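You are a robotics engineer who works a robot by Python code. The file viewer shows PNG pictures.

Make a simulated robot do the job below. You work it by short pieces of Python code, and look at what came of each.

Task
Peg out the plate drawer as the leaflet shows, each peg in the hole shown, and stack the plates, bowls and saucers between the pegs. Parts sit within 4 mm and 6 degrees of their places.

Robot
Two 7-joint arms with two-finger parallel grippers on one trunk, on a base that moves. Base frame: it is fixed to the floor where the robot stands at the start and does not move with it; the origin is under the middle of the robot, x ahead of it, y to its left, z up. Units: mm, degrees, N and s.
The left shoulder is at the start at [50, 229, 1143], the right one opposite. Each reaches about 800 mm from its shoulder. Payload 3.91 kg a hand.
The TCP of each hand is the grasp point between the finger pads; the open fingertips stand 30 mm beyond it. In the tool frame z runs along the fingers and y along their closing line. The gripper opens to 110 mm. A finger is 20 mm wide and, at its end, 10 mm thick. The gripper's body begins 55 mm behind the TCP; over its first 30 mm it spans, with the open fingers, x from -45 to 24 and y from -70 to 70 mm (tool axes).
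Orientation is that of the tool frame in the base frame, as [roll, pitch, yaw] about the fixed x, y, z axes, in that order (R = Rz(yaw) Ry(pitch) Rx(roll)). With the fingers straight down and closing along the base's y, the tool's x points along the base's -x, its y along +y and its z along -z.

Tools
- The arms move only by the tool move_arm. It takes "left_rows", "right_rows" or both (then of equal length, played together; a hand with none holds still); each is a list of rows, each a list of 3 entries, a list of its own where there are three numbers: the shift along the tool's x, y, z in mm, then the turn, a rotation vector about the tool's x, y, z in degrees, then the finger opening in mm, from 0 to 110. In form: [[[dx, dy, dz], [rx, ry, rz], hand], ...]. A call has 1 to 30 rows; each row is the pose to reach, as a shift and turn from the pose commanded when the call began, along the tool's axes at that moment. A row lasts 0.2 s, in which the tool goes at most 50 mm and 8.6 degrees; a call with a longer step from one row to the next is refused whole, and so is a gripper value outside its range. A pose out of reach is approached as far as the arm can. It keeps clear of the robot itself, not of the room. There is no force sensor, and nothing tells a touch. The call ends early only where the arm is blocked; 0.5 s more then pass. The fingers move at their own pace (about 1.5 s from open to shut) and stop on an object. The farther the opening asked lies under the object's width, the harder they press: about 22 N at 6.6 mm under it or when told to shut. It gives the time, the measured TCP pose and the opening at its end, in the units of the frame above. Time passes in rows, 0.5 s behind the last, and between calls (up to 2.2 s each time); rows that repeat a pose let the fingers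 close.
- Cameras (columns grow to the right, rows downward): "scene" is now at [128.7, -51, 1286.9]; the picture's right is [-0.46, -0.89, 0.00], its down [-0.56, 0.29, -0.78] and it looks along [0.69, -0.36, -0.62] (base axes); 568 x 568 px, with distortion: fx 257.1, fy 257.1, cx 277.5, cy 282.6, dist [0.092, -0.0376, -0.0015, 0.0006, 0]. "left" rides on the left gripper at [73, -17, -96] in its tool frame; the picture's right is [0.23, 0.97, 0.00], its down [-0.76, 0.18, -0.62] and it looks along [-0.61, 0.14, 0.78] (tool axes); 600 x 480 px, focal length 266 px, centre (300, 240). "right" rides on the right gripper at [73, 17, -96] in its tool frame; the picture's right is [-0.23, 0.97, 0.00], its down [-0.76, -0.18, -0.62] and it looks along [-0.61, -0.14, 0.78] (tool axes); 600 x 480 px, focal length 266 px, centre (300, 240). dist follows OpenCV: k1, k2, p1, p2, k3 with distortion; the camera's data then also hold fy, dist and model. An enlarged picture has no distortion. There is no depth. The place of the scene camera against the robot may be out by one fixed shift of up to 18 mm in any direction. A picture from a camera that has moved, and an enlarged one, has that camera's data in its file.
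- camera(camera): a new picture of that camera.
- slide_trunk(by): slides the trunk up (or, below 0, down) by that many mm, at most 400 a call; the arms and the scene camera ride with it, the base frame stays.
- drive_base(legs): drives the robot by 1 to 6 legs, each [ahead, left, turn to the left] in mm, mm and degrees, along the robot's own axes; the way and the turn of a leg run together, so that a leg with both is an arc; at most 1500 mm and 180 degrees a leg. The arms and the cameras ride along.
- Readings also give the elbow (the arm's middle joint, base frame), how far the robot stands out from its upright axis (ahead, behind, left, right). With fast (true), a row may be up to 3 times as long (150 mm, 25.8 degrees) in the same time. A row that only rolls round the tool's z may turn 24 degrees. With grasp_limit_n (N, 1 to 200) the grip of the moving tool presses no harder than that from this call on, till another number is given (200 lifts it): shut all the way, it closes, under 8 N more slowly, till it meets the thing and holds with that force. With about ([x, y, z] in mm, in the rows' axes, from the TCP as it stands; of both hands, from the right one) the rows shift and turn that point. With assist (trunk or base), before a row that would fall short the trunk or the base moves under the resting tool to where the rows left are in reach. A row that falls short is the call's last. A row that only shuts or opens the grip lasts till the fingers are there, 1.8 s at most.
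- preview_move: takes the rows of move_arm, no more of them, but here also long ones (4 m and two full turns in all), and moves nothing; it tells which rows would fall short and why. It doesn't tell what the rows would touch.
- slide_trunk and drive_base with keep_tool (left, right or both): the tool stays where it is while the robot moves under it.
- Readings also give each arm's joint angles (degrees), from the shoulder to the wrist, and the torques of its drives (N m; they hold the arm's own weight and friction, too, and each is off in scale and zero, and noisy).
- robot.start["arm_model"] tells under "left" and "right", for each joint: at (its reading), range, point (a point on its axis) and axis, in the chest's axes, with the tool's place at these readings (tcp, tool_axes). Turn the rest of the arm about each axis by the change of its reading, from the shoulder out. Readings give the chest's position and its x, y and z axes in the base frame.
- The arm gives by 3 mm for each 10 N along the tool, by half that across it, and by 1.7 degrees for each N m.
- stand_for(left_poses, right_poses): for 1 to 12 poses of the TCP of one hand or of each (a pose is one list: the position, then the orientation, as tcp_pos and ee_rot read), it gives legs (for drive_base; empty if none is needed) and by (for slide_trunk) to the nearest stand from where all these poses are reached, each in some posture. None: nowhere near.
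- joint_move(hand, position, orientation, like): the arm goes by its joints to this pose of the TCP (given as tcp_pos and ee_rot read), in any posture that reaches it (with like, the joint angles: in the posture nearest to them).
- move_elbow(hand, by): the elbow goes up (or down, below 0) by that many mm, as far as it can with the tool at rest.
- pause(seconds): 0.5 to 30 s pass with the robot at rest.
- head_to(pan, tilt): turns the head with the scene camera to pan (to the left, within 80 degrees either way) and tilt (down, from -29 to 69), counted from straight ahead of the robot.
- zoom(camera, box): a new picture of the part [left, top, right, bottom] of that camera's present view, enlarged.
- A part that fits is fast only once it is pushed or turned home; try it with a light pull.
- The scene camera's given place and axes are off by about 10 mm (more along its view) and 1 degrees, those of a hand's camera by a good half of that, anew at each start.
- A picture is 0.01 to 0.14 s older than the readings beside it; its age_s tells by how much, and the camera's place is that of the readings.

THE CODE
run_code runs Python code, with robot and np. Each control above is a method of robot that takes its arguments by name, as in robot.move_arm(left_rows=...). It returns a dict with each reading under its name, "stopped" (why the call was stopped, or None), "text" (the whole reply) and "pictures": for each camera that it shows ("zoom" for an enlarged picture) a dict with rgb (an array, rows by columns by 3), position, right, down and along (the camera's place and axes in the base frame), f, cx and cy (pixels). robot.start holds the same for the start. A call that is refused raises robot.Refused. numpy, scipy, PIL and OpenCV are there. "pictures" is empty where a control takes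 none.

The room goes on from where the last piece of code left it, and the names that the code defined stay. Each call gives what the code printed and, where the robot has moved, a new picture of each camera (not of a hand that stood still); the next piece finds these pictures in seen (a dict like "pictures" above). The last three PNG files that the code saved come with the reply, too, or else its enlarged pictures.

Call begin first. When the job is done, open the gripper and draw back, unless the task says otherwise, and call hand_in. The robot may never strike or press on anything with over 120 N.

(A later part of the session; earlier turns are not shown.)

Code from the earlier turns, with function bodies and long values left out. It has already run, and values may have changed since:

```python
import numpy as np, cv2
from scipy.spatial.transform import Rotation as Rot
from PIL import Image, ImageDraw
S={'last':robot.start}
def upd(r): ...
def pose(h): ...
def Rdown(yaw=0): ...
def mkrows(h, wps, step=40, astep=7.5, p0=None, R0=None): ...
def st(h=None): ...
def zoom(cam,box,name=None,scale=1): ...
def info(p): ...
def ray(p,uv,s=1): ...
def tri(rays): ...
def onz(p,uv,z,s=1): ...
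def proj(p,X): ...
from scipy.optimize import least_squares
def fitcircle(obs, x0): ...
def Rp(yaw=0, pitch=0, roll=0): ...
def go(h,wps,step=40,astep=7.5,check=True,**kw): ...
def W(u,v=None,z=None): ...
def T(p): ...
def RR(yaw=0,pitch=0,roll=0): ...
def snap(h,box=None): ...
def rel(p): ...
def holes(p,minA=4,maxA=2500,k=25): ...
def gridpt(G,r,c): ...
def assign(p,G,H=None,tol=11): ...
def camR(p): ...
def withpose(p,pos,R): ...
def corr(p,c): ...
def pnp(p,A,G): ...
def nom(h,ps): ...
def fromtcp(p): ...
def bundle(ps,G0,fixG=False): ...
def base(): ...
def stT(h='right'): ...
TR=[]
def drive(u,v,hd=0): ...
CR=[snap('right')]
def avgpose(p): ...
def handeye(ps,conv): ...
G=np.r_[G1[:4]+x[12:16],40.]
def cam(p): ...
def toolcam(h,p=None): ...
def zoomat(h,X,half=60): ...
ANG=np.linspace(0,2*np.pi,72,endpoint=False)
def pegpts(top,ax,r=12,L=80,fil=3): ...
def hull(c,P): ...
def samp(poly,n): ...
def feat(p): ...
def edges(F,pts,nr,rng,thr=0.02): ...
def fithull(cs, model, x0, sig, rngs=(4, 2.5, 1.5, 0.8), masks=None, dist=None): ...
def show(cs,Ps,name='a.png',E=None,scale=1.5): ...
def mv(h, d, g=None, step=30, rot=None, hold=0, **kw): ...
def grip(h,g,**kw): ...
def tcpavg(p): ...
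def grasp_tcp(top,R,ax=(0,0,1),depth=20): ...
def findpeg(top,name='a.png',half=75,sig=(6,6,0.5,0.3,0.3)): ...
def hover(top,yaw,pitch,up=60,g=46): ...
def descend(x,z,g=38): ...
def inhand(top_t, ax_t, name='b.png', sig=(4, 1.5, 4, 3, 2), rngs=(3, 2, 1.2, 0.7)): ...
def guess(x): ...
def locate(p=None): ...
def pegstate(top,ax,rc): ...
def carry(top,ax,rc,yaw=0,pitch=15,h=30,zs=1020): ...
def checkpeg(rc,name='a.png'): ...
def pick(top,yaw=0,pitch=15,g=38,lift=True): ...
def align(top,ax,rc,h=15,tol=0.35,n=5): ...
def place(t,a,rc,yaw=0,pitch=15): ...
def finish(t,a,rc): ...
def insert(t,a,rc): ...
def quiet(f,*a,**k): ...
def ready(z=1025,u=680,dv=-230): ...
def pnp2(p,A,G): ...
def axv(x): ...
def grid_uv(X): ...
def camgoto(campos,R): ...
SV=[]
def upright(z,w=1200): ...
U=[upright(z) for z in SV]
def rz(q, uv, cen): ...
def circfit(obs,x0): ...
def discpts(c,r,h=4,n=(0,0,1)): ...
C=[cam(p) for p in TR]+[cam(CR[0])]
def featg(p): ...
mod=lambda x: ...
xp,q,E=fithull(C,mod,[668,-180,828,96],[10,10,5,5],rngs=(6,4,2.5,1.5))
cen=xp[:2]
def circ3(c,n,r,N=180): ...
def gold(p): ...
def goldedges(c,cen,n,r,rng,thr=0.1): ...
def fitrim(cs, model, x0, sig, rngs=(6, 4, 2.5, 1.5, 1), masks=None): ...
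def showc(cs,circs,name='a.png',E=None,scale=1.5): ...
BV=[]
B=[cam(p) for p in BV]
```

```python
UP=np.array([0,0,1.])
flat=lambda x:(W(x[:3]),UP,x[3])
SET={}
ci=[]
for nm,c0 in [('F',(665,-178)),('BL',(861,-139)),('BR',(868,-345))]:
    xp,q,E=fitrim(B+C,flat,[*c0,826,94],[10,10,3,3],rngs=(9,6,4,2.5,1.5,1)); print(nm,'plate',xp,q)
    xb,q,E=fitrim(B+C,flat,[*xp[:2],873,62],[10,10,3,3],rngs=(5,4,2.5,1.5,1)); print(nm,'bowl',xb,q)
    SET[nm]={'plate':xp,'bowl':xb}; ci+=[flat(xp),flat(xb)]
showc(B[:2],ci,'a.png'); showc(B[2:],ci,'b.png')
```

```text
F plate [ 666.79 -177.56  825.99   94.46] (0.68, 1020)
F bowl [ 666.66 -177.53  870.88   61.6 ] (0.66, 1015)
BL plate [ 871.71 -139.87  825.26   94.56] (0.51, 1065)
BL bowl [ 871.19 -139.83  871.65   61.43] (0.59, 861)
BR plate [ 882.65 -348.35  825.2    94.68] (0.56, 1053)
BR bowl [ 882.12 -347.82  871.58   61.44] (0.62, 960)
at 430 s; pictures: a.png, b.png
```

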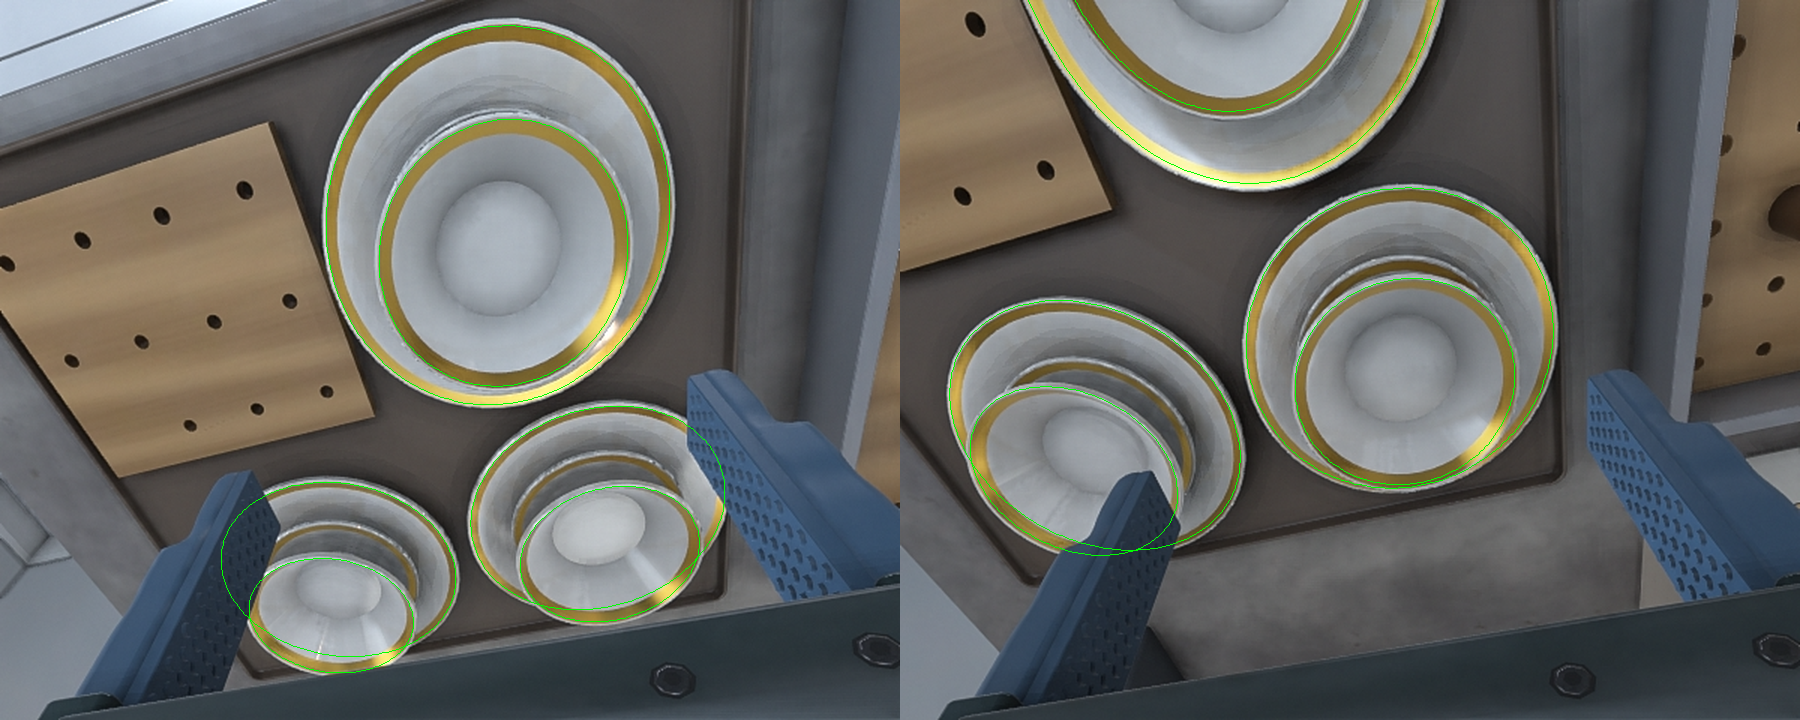

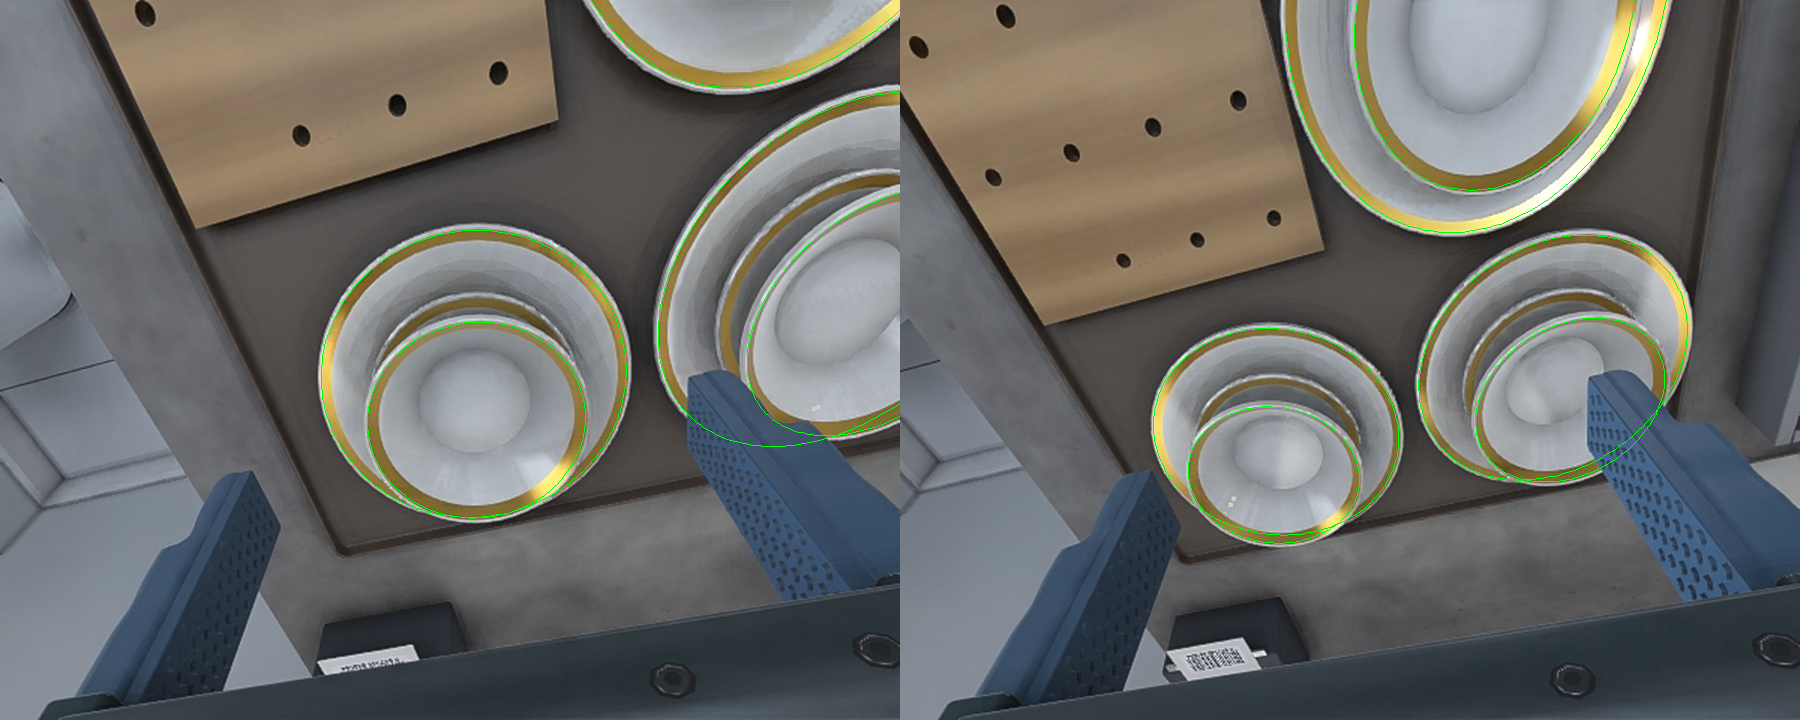

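```python
SL=np.radians(51.4); RGB_=61.5
def edir(az): return W(np.cos(np.radians(az)),np.sin(np.radians(az)),0)
def Rpinch(az,sl=SL,side=-1):
    e=edir(az); z=-np.cos(sl)*e-np.sin(sl)*UP; x=side*np.cross(UP,e); return Rot.from_matrix(np.stack([x,np.cross(z,x),z],1))
AZ=-135
RB=Rpinch(AZ); print(T(RB.apply([1,0,0])),T(RB.apply([0,0,1])))
def bowl_tcp(goldc,s,R,az=AZ):
    # goldc: centre of gold circle (base frame)
    return goldc+edir(az)*64+UP*0.1+R.apply([0,0,s-30])
def fingermask(c,w):
    fp=[cv2.convexHull(proj(c,np.array([[a,s*(w/2+b),zz] for a in (-11.5,11.5) for b,zz in ((-1.5,31),(11,31),(-1.5,-50),(20,-50),(18,8))])).astype(np.float32)) for s in (-1,1)]
    fp.append(cv2.convexHull(proj(c,np.array([[a,b,zz] for a in (-45,26) for b in (-74,74) for zz in (-53,-70)])).astype(np.float32)))
    return lambda pts:np.array([all(cv2.pointPolygonTest(f,(float(a),float(b)),False)<0 for f in fp) for a,b in pts])
def rimtool(h,c0,n0,r,name='a.png',sig=(5,5,5,3,3),rngs=(5,3,2,1.2,0.8),box=None):
    # gold circle in the tool frame of hand h
    z=snap(h,box or [90,0,510,336]); c=toolcam(h,z); n0=np.array(n0)/np.linalg.norm(n0)
    e1=np.cross(n0,[0.3,0.9,0.1]); e1/=np.linalg.norm(e1); e2=np.cross(n0,e1)
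    def mod(x):
        n=n0+np.radians(x[3])*e1+np.radians(x[4])*e2; return x[:3],n/np.linalg.norm(n),r
    x,q,E=fitrim([c],mod,list(c0)+[0,0],sig,rngs,masks=[fingermask(c,S['last'][h+'_grip_width'])])
    if name: showc([c],[mod(x)],name,E,scale=1.4)
    cc,n,_=mod(x); p,R=tcpavg(z)
    print(h,'rim in tool',cc,np.round(n,3).tolist(),q,'| world',T(p+R.apply(cc)),'tilt',np.degrees(T(R.apply(n))[:2]))
    return cc,n,z
def totool(h,X,n=UP):
    p,R=pose(h); return R.inv().apply(X-p),R.inv().apply(n)
cB=W(SET['F']['bowl'][0],SET['F']['bowl'][1],871.4)
drive(150,0)
pg=bowl_tcp(cB,20,RB); pre=pg-RB.apply([0,0,40])
go('right',[(pre+[0,0,80],RB,26),(pre,RB,26,20)]); upd(robot.pause(seconds=0.5)); stT()
cc,n,z=rimtool('right',*totool('right',cB),RGB_,sig=(5,5,5,0.2,0.2))
```

```text
[-0.71  0.71 -0.  ] [ 0.44  0.44 -0.78]
base (array([153.83,   4.72]), -0.3000000000000007)
right T [ 601.14 -245.57  912.  ] zax [ 0.44  0.44 -0.78] yax [0.56 0.55 0.62] w 26.4 q [43.7, 67.3, -70.2, 109.8, -111.4, 35.8, -94.3] base (array([153.39,   4.79]), -0.3000000000000007) chest z 1245.3 None
right rim in tool [ 1.71 50.22 87.74] [0.002, 0.621, -0.784] (1.0, 117) | world [ 666.5  -178.93  873.43] tilt [0.04 0.05]
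at 435 s; pictures: scene, right, left, a.png
```

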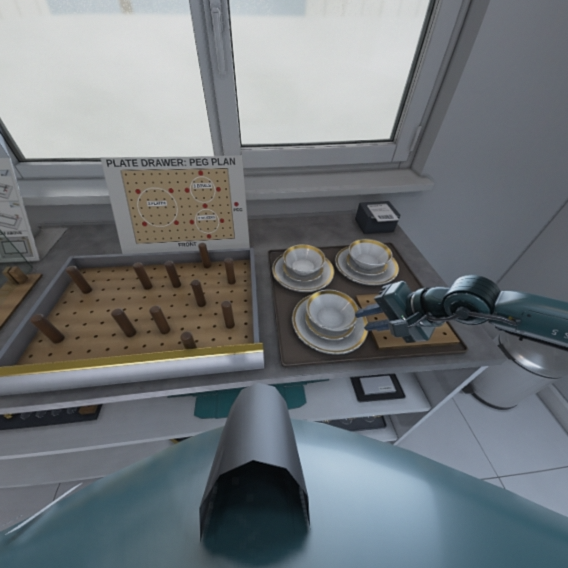

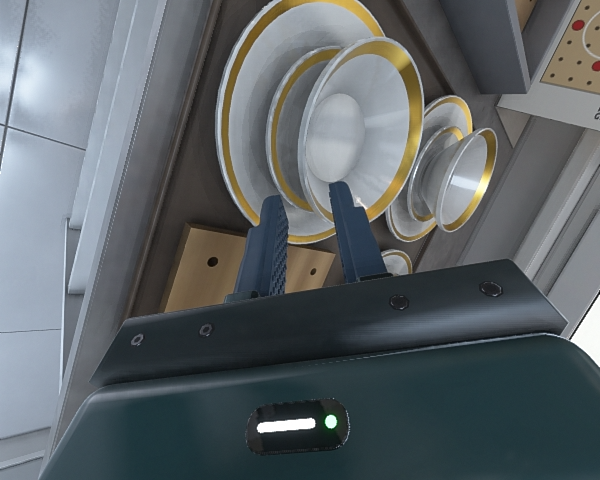

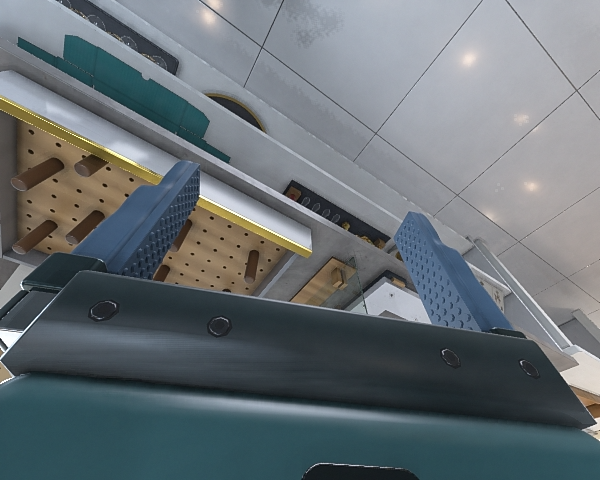

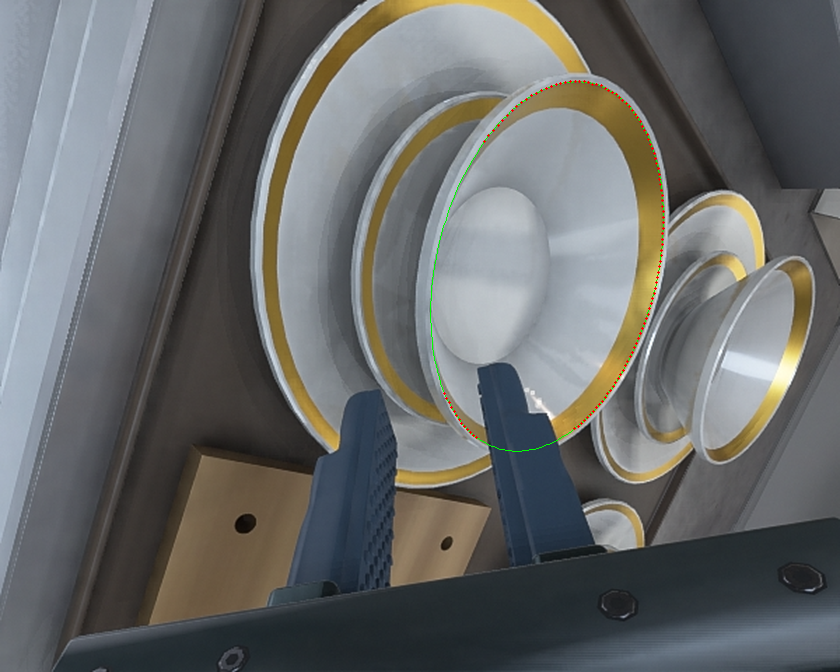

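```python
_ge=goldedges
SLOPE={'cur':51.4}
def goldedges(c,cen,n,r,rng,thr=0.1):
    e,nr,sc,ok=_ge(c,cen,n,r,rng,thr); P,E=circ3(cen,n,r); s=np.radians(51.4 if abs(r-61.5)<1.5 and SLOPE['cur']>40 else 21)
    N=np.array(n)*np.cos(s)-E*np.sin(s); d=c['position']-P; d/=np.linalg.norm(d,axis=1)[:,None]
    return e,nr,sc,ok&((N*d).sum(1)>0.3)
cz=cam(z)
xb,q,E=fitrim(B+C+[cz,cz,cz],flat,SET['F']['bowl'],[10,10,3,3],rngs=(2.5,1.5,1)); print(xb,q)
for nm in ('BL','BR'):
    print(fitrim(B+C,flat,SET[nm]['bowl'],[10,10,3,3],rngs=(2.5,1.5,1))[:2])
p,R=tcpavg(z); cw=p+R.apply(cc); cw=0.5*(cw+W(xb[:3]))
d=bowl_tcp(cw,20,R)-p; zt=R.apply([0,0,1]); print(T(d))
mv('right',T(d-zt*(d@zt)),hold=1); mv('right',T(zt*(d@zt)),step=10); stT()
cc,n,z=rimtool('right',*totool('right',cB),RGB_,sig=(5,5,5,0.2,0.2))
print('wall point in tool',cc+64*RB.inv().apply(edir(AZ)))
```

```text
[ 666.32 -177.88  872.55   61.3 ] (0.53, 1293)
(array([ 871.8 , -139.73,  871.28,   61.32]), (0.56, 794))
(array([ 882.11, -347.81,  871.59,   61.42]), (0.63, 909))
[ 15.53  18.3  -30.17]
right T [ 615.43 -226.95  880.3 ] zax [ 0.44  0.44 -0.79] yax [0.56 0.55 0.62] w 26.4 q [42.6, 60.9, -71.1, 104.0, -115.1, 34.9, -93.5] base (array([153.39,   4.79]), -0.3000000000000007) chest z 1245.4 None
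right rim in tool [-0.44 50.59 48.99] [0.002, 0.618, -0.786] (1.0, 93) | world [ 666.13 -177.84  873.78] tilt [-0.1   0.03]
wall point in tool [-0.44  0.57  9.06]
at 437 s; pictures: scene, right, a.png
```

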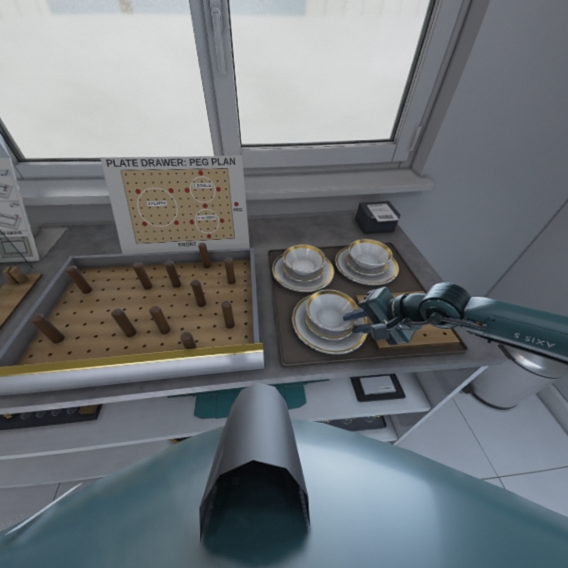

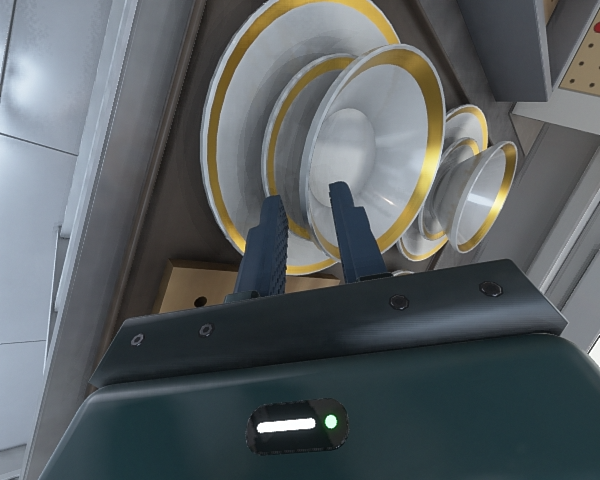

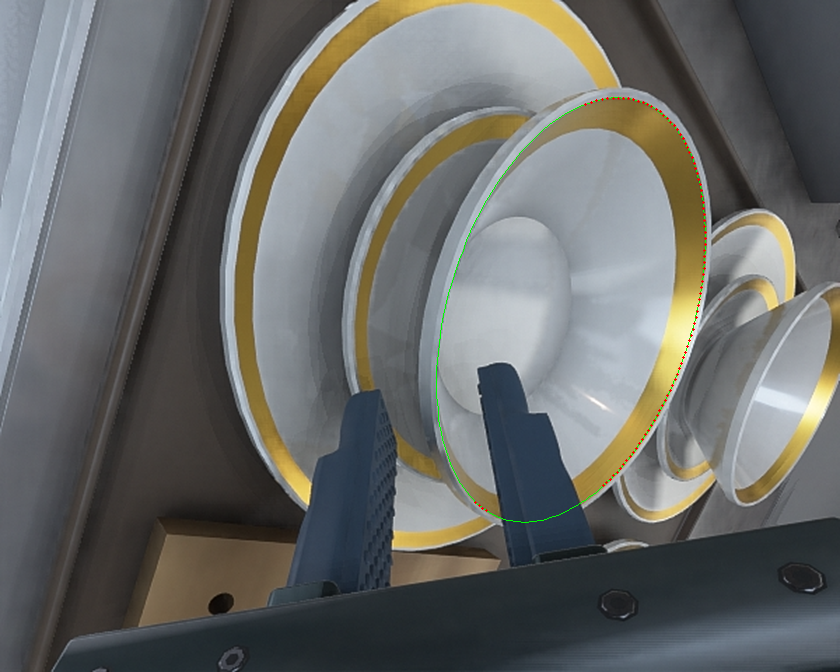

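```python
print(grip('right',12)); print(grip('right',0))
c1,n1,z=rimtool('right',cc,n,RGB_,None)
mv('right',[0,0,12],step=4); stT()
c2,n2,z=rimtool('right',c1,n1,RGB_,'a.png')
upd(robot.pause(seconds=3))
c3,n3,z=rimtool('right',c2,n2,RGB_,None); print(S['last']['right_grip_width'])
```

```text
12.3
5.1
right rim in tool [-0.39 50.39 49.96] [0.006, 0.629, -0.777] (1.0, 103) | world [ 666.23 -178.09  873.75] tilt [0.06 0.35]
right T [ 616.26 -226.58  893.5 ] zax [ 0.44  0.44 -0.79] yax [0.56 0.55 0.62] w 5.1 q [43.5, 61.7, -70.5, 105.5, -114.5, 36.4, -92.9] base (array([153.39,   4.79]), -0.3000000000000007) chest z 1245.3 None
right rim in tool [-0.38 50.32 50.78] [0.007, 0.639, -0.769] (1.0, 97) | world [ 667.12 -177.36  884.71] tilt [0.86 1.35]
right rim in tool [-0.36 50.27 50.78] [0.007, 0.64, -0.768] (1.0, 97) | world [ 667.13 -177.31  884.2 ] tilt [0.93 1.33]
5.4
at 442 s; pictures: scene, right, a.png
```

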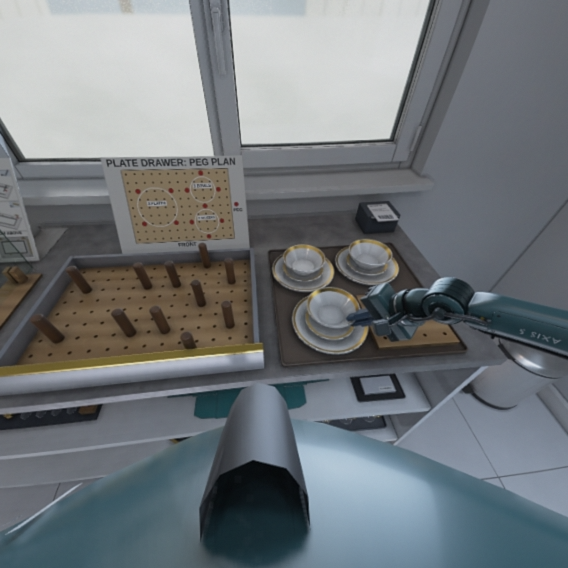

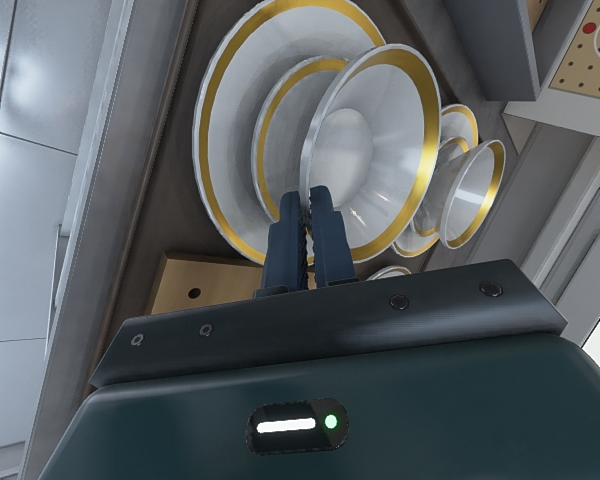

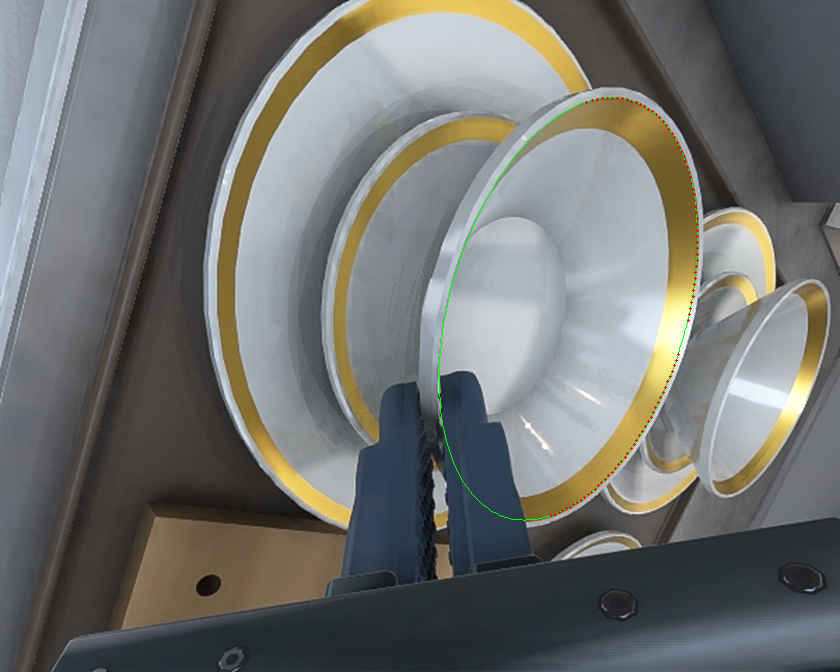

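```python
mv('right',[0,0,110],step=20)
drive(238,300); stT()
def level_to(h,cc,n,target,R0):
    R=Rot.from_rotvec(np.cross(R0.apply(n),UP))*R0
    return target-R.apply(cc),R
def dishstate(cc,n,rc,h='right'):
    p=snap(h); pos,R,m,e,k=locate(p); tg=gridpt(G,*rc); X=pos+R.apply(cc); d=T(X-tg)
    print('centre off',d[:2],'band above board %.2f'%d[2],'tilt',np.degrees(T(R.apply(n))[:2]),'pnp',round(e,2),k,'vs reading',T(pos-tcpavg(p)[0]))
    return d,T(R.apply(n))
c3,n3,z=rimtool('right',c3,n3,RGB_,None)
p,R=level_to('right',c3,n3,gridpt(G,2,9)+[0,0,170],RB)
go('right',[(p,R,None,25)]); upd(robot.pause(seconds=0.5)); stT()
c3,n3,z=rimtool('right',c3,n3,RGB_,'a.png'); d,nn=dishstate(c3,n3,(2,9))
```

```text
base (array([236.82, 295.33]), -1.0)
right T [ 701.33   63.43 1000.4 ] zax [ 0.44  0.44 -0.78] yax [0.56 0.55 0.62] w 5.4 q [54.0, 68.3, -66.1, 116.2, -105.8, 48.0, -89.9] base (array([236.82, 295.33]), -1.0) chest z 1244.2 None
right rim in tool [-0.37 50.45 50.87] [0.007, 0.643, -0.766] (1.0, 102) | world [752.35 113.05 992.51] tilt [0.83 1.21]
right T [782.64 113.95 995.6 ] zax [ 0.45  0.46 -0.77] yax [0.55 0.53 0.64] w 5.4 q [58.7, 50.5, -66.4, 98.7, -107.5, 51.5, -92.1] base (array([236.89, 295.46]), -1.0) chest z 1244.2 None
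right rim in tool [-0.43 50.39 50.94] [0.007, 0.641, -0.767] (1.0, 102) | world [834.12 163.05 989.55] tilt [-0.02 -0.12]
centre off [-0.62  0.96] band above board 168.88 tilt [ 0.08 -0.07] pnp 0.07 28 vs reading [ 0.13  0.2  -0.67]
at 449 s; pictures: scene, right, left, a.png
```

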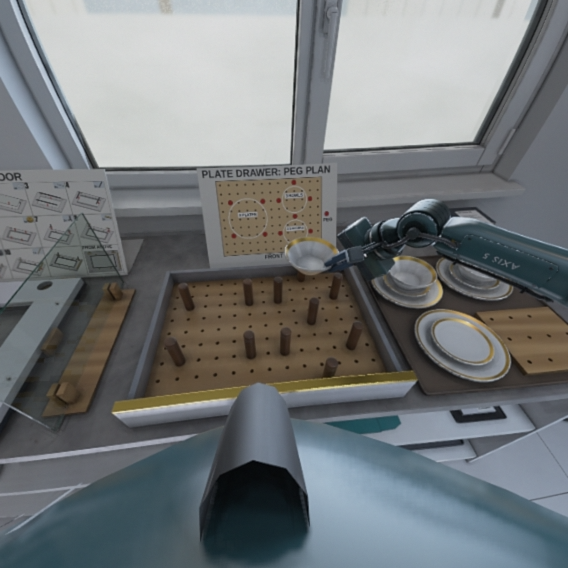

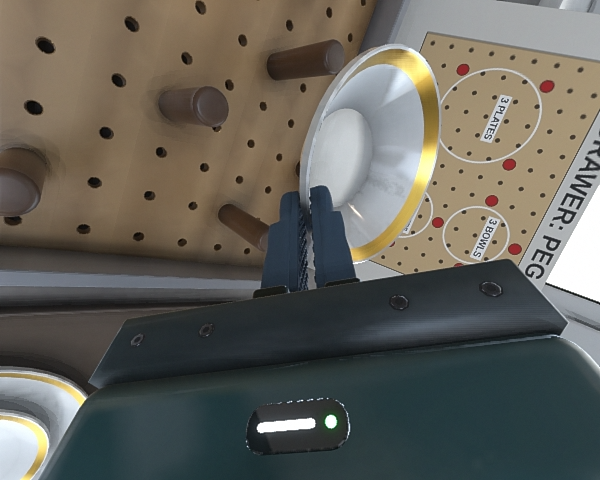

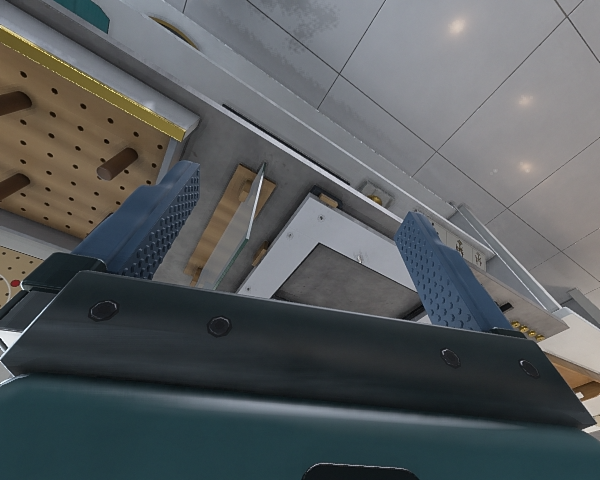

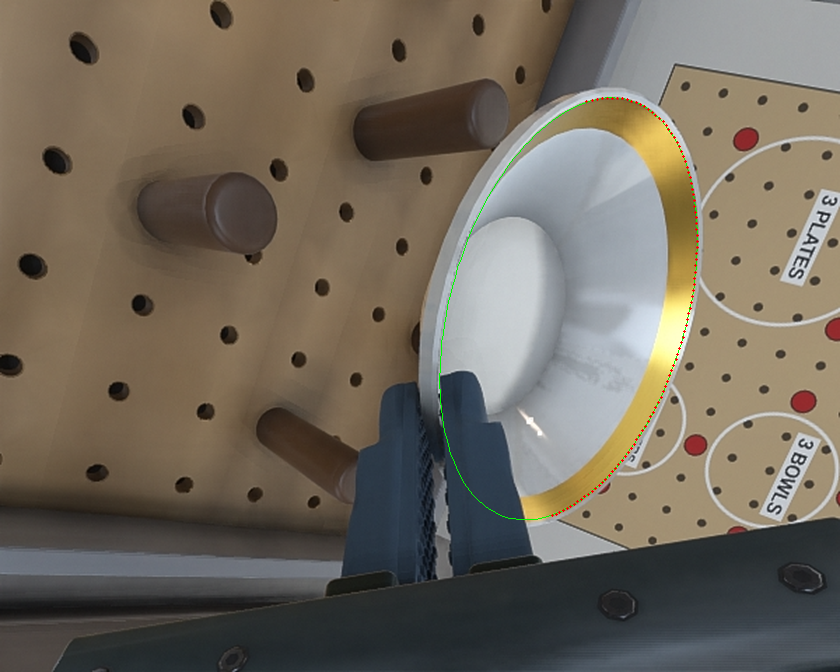

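```python
def goh(cc,n,rc,h,tol=0.8,step=12):
    d,nn=dishstate(cc,n,rc); mv('right',[-d[0],-d[1],0],hold=0) if np.hypot(*d[:2])>tol else None
    mv('right',[0,0,h-d[2]],step=step,hold=1); return dishstate(cc,n,rc)
goh(c3,n3,(2,9),102); goh(c3,n3,(2,9),66,step=8)
c4,n4,z=rimtool('right',c3,n3,RGB_,'a.png')
zz=zoomat('scene',gridpt(G,2,9)+[0,0,50],50); Image.fromarray(zz['rgb']).resize((900,900),Image.LANCZOS).save('b.png')
```

```text
centre off [-0.63  0.95] band above board 168.88 tilt [ 0.08 -0.07] pnp 0.07 28 vs reading [ 0.12  0.19 -0.67]
centre off [ 0.5  -1.73] band above board 102.74 tilt [ 0.09 -0.01] pnp 0.11 18 vs reading [ 0.21 -0.   -0.28]
centre off [ 0.51 -1.73] band above board 102.74 tilt [ 0.09 -0.01] pnp 0.11 18 vs reading [ 0.23 -0.   -0.28]
centre off [-0.66  0.3 ] band above board 66.20 tilt [0.09 0.  ] pnp 0.1 12 vs reading [-0.17  0.3  -0.96]
right rim in tool [-0.33 50.26 50.74] [0.007, 0.641, -0.767] (1.0, 102) | world [834.17 162.17 887.25] tilt [-0.05 -0.07]
at 453 s; pictures: scene, right, a.png, b.png
```

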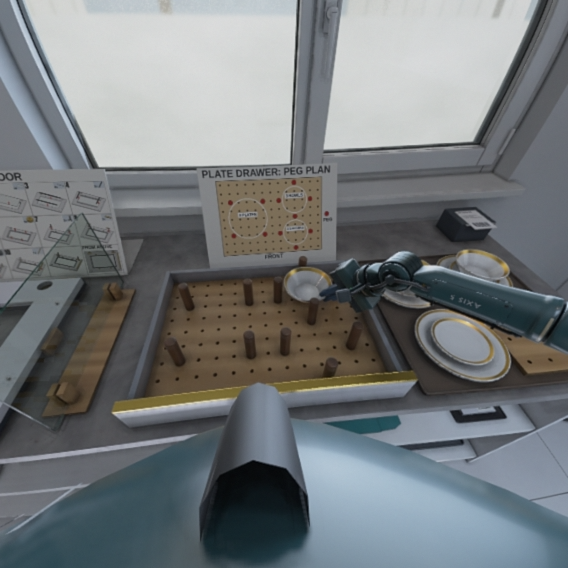

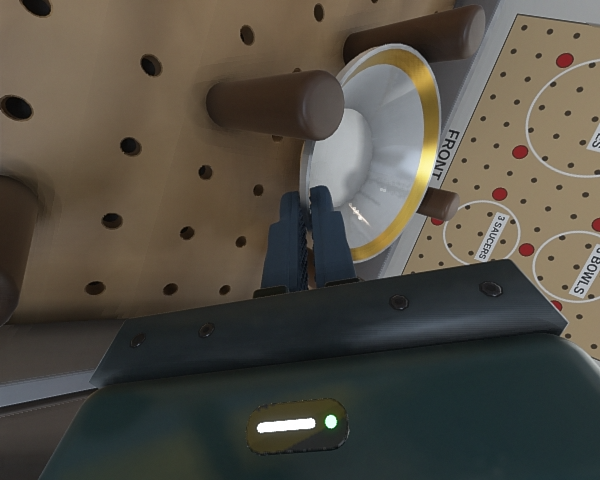

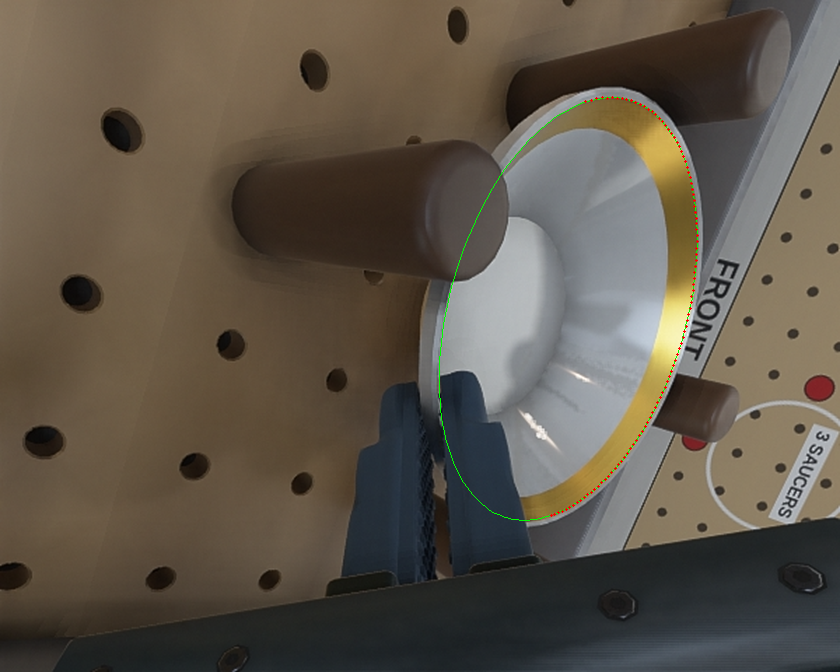

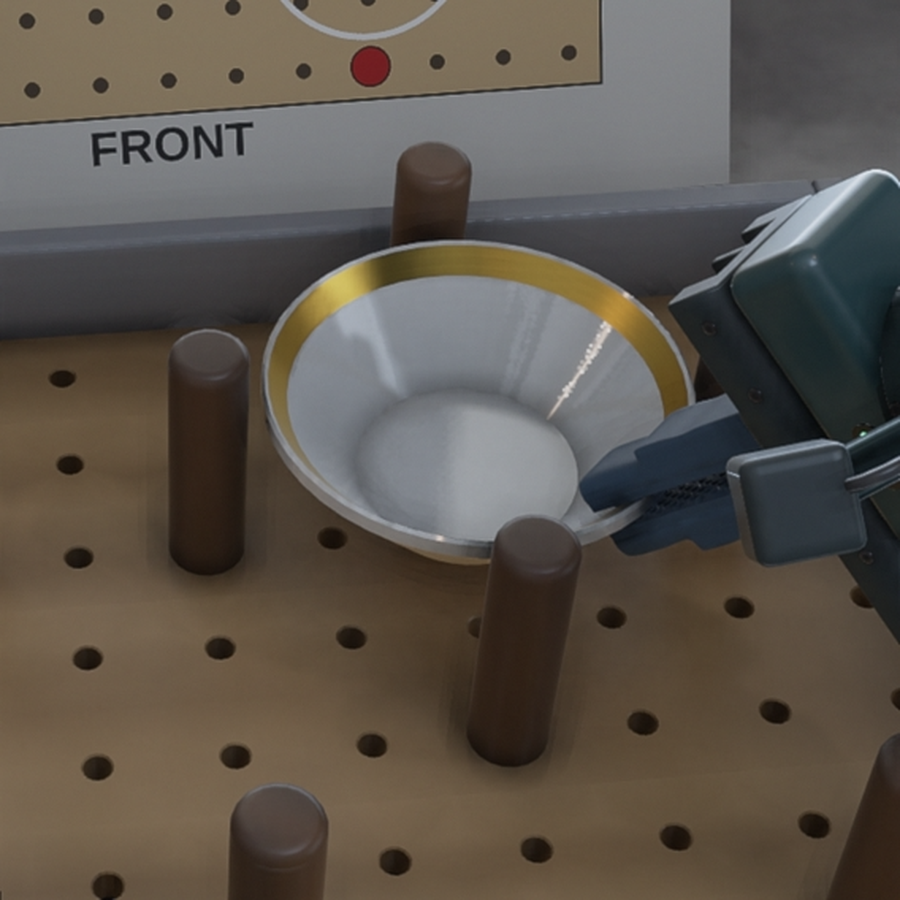

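```python
cc,n=c4,n4
for i in range(8):
    d0,_=quiet(dishstate,cc,n,(2,9)) if i==0 else (d,None)
    mv('right',[0,0,-4 if i<2 else -2],step=2,hold=1)
    cc,n,z=rimtool('right',cc,n,RGB_,None); d,nn=dishstate(cc,n,(2,9))
    if abs(n[1]-n4[1])>0.006 or d0[2]-d[2]<0.3: break
```

```text
centre off [-0.9   0.21] band above board 66.28 tilt [ 0.06 -0.02] pnp 0.1 12 vs reading [-0.18  0.31 -0.95]
right rim in tool [-0.37 50.27 50.73] [0.006, 0.641, -0.767] (1.0, 102) | world [835.4  161.33 883.4 ] tilt [ 0.04 -0.13]
centre off [ 0.42 -0.08] band above board 62.73 tilt [ 0.23 -0.1 ] pnp 0.11 11 vs reading [-0.06  0.82 -0.6 ]
right rim in tool [-0.38 50.32 50.81] [0.007, 0.641, -0.767] (1.0, 102) | world [835.53 162.87 879.65] tilt [-0.04 -0.05]
centre off [0.84 0.13] band above board 59.00 tilt [0.18 0.03] pnp 0.15 11 vs reading [ 0.18 -0.45 -0.52]
right rim in tool [-0.37 50.25 50.76] [0.007, 0.641, -0.768] (1.0, 102) | world [834.65 162.79 877.  ] tilt [-0.09 -0.05]
centre off [0.02 0.19] band above board 56.48 tilt [0.05 0.05] pnp 0.13 10 vs reading [ 0.2  -0.26 -0.44]
right rim in tool [-0.34 50.24 50.72] [0.007, 0.641, -0.768] (1.0, 102) | world [833.7  162.31 875.82] tilt [-0.07 -0.09]
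centre off [ 0.05 -0.05] band above board 54.57 tilt [0.07 0.08] pnp 0.17 10 vs reading [ 1.2  -0.05 -1.12]
right rim in tool [-0.36 50.27 50.73] [0.007, 0.641, -0.767] (1.0, 102) | world [835.35 162.77 872.1 ] tilt [-0.03 -0.06]
centre off [0.41 0.56] band above board 52.47 tilt [0.14 0.04] pnp 0.17 10 vs reading [-0.07  0.09  0.47]
right rim in tool [-0.37 50.32 50.85] [0.007, 0.641, -0.767] (1.0, 102) | world [835.35 162.25 870.97] tilt [-0.08 -0.01]
centre off [0.59 0.29] band above board 50.33 tilt [0.19 0.04] pnp 0.16 10 vs reading [ 0.12  0.34 -0.49]
right rim in tool [-0.37 50.22 50.83] [0.008, 0.64, -0.768] (1.0, 102) | world [835.73 161.65 869.2 ] tilt [-0.14 -0.04]
centre off [0.44 0.3 ] band above board 48.59 tilt [-0.02 -0.  ] pnp 0.04 7 vs reading [-0.41  0.93 -0.61]
right rim in tool [-0.4  50.32 50.83] [0.007, 0.641, -0.767] (1.0, 102) | world [835.64 162.34 867.75] tilt [-0.05 -0.04]
centre off [0.65 0.62] band above board 47.42 tilt [-0.    0.01] pnp 0.15 9 vs reading [-0.17  0.62 -0.38]
at 458 s; pictures: scene, right, 824_zoom.png, 827_zoom.png, 830_zoom.png
```

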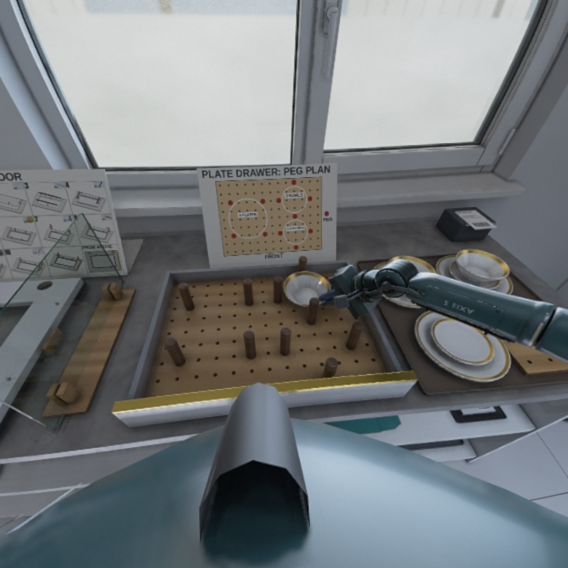

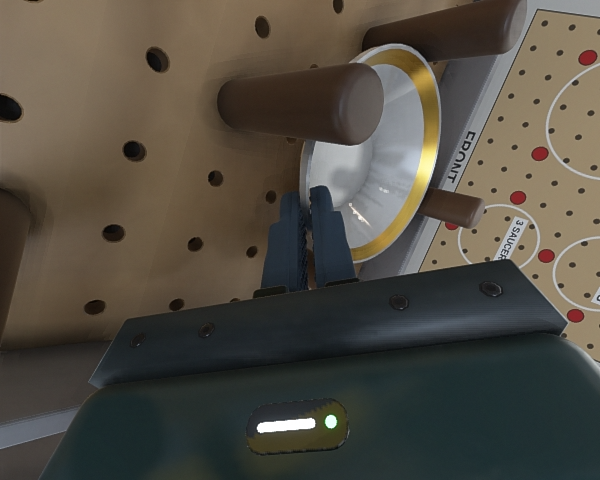

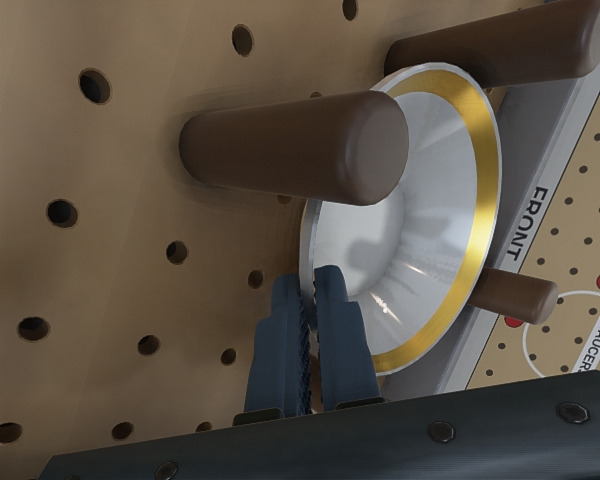

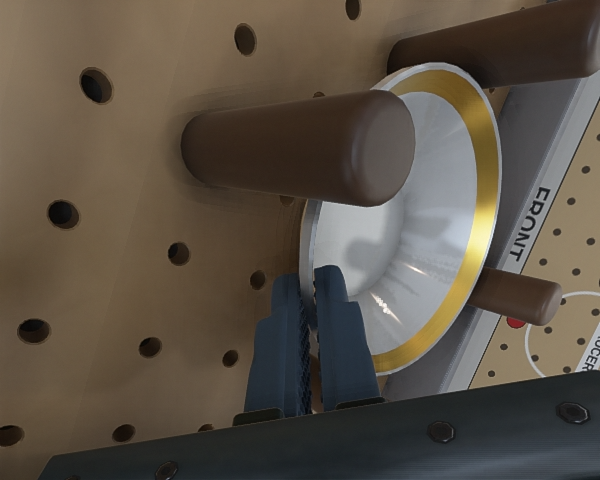

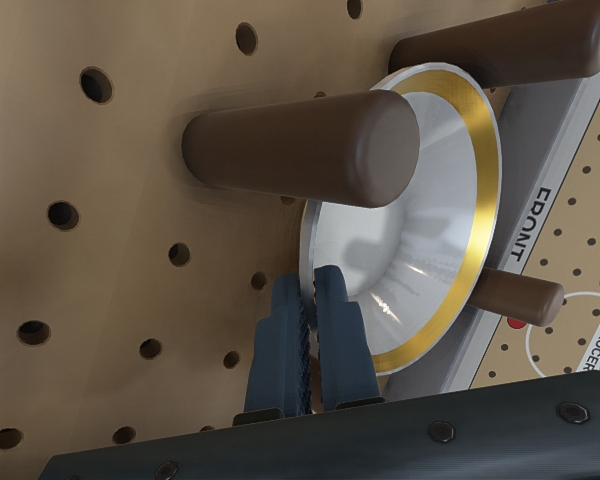

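```python
for i in range(4):
    d0=d
    mv('right',[0,0,-1.5],step=2,hold=1)
    cc,n,z=rimtool('right',cc,n,RGB_,'a.png'); d,nn=dishstate(cc,n,(2,9)); print(S['last']['right_joint torques'])
    if abs(n[1]-n4[1])>0.005: break
```

```text
right rim in tool [-0.33 50.24 50.73] [0.007, 0.64, -0.768] (1.0, 102) | world [834.99 162.4  867.9 ] tilt [-0.3  -0.26]
centre off [0.48 0.51] band above board 47.51 tilt [-0.16 -0.16] pnp 0.15 9 vs reading [ 0.33  0.43 -0.32]
[9.87, 3.03, 4.27, 2.43, 0.1, -0.77, -0.05]
right rim in tool [-0.4  50.45 50.79] [0.008, 0.641, -0.768] (1.0, 102) | world [835.24 162.77 867.68] tilt [-0.57 -0.34]
centre off [0.29 0.57] band above board 47.66 tilt [-0.43 -0.28] pnp 0.17 9 vs reading [-0.11  0.13  0.02]
[9.17, 3.31, 3.71, 2.5, -0.06, -0.48, 0.07]
right rim in tool [-0.36 50.35 50.61] [0.008, 0.638, -0.77] (1.0, 103) | world [835.01 162.41 868.02] tilt [-0.81 -0.65]
centre off [0.01 0.39] band above board 47.81 tilt [-0.72 -0.51] pnp 0.17 9 vs reading [-0.21  0.35 -0.15]
[8.88, 3.06, 3.27, 2.2, 0.03, -0.16, -0.08]
right rim in tool [-0.32 50.24 50.27] [0.007, 0.636, -0.772] (1.0, 103) | world [834.67 162.17 868.95] tilt [-1.04 -0.91]
centre off [-0.3   0.14] band above board 47.95 tilt [-0.87 -0.74] pnp 0.16 9 vs reading [-0.14  0.32 -0.84]
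[7.06, 3.04, 2.69, 1.08, 0.02, -0.01, -0.05]
at 460 s; pictures: scene, a.png
```

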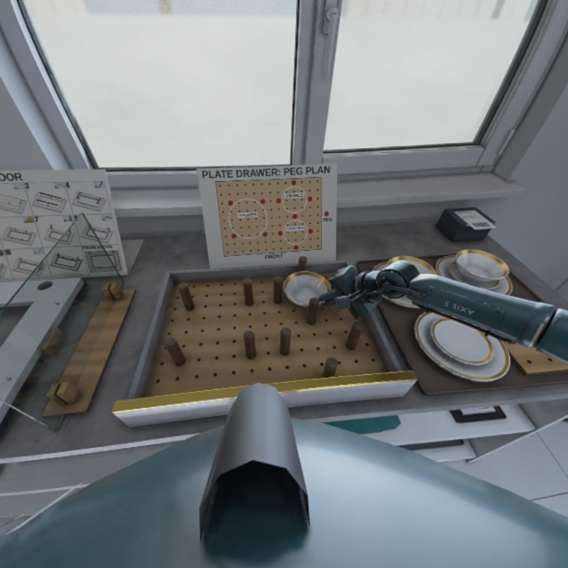

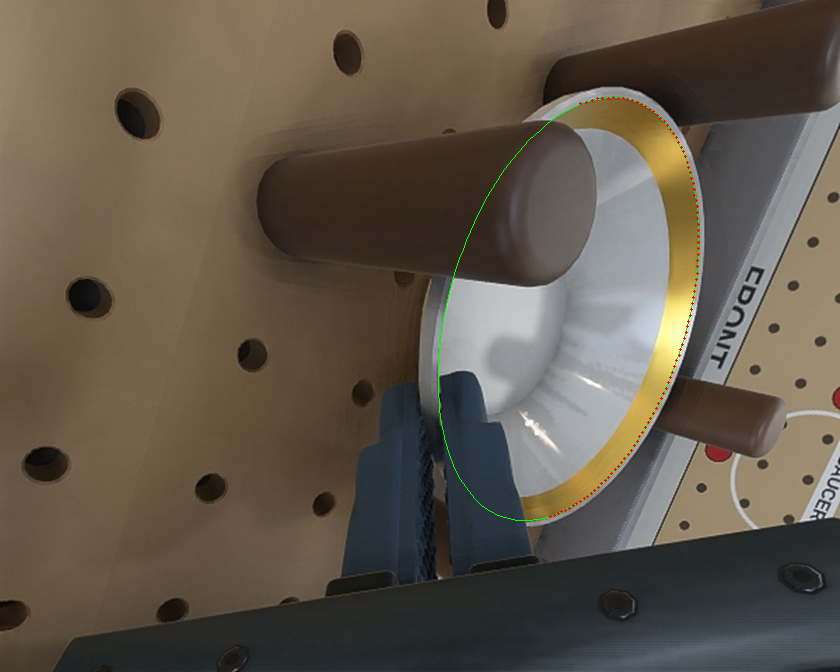

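```python
mv('right',[0,0,5.5],step=3,hold=1); dishstate(cc,n,(2,9))
grip('right',12); grip('right',22)
p,R=pose('right'); mv('right',T(R.apply([0,0,-45])),step=10)
def seen_at(rc,h,r,name='a.png',sig=(5,5,4,3,3),hand='right',rngs=(5,3,2,1.2,0.8)):
    p=snap(hand); pos,R,m,e,k=locate(p); X=gridpt(G,*rc)+[0,0,h]
    cc,n,z=rimtool(hand,R.inv().apply(X-pos),R.inv().apply(UP),r,name,sig=sig,rngs=rngs)
    d=T(pos+R.apply(cc)-gridpt(G,*rc)); print('DISH at',rc,'off',d[:2],'band height %.1f'%d[2],'tilt',np.degrees(T(R.apply(n))[:2]),'pnp',round(e,2),k); return d
mv('right',[0,0,70])
seen_at((2,9),47.4,RGB_)
```

```text
centre off [0.01 0.26] band above board 47.73 tilt [-0.51 -0.52] pnp 0.12 8 vs reading [-0.39  0.48 -0.12]
right rim in tool [ -2.03   4.99 148.71] [0.005, 0.649, -0.761] (1.0, 110) | world [835.92 163.05 867.06] tilt [0.01 0.06]
DISH at (2, 9) off [0.73 0.81] band height 47.1 tilt [ 0.14 -0.01] pnp 0.09 17
at 464 s; pictures: scene, right, a.png
```

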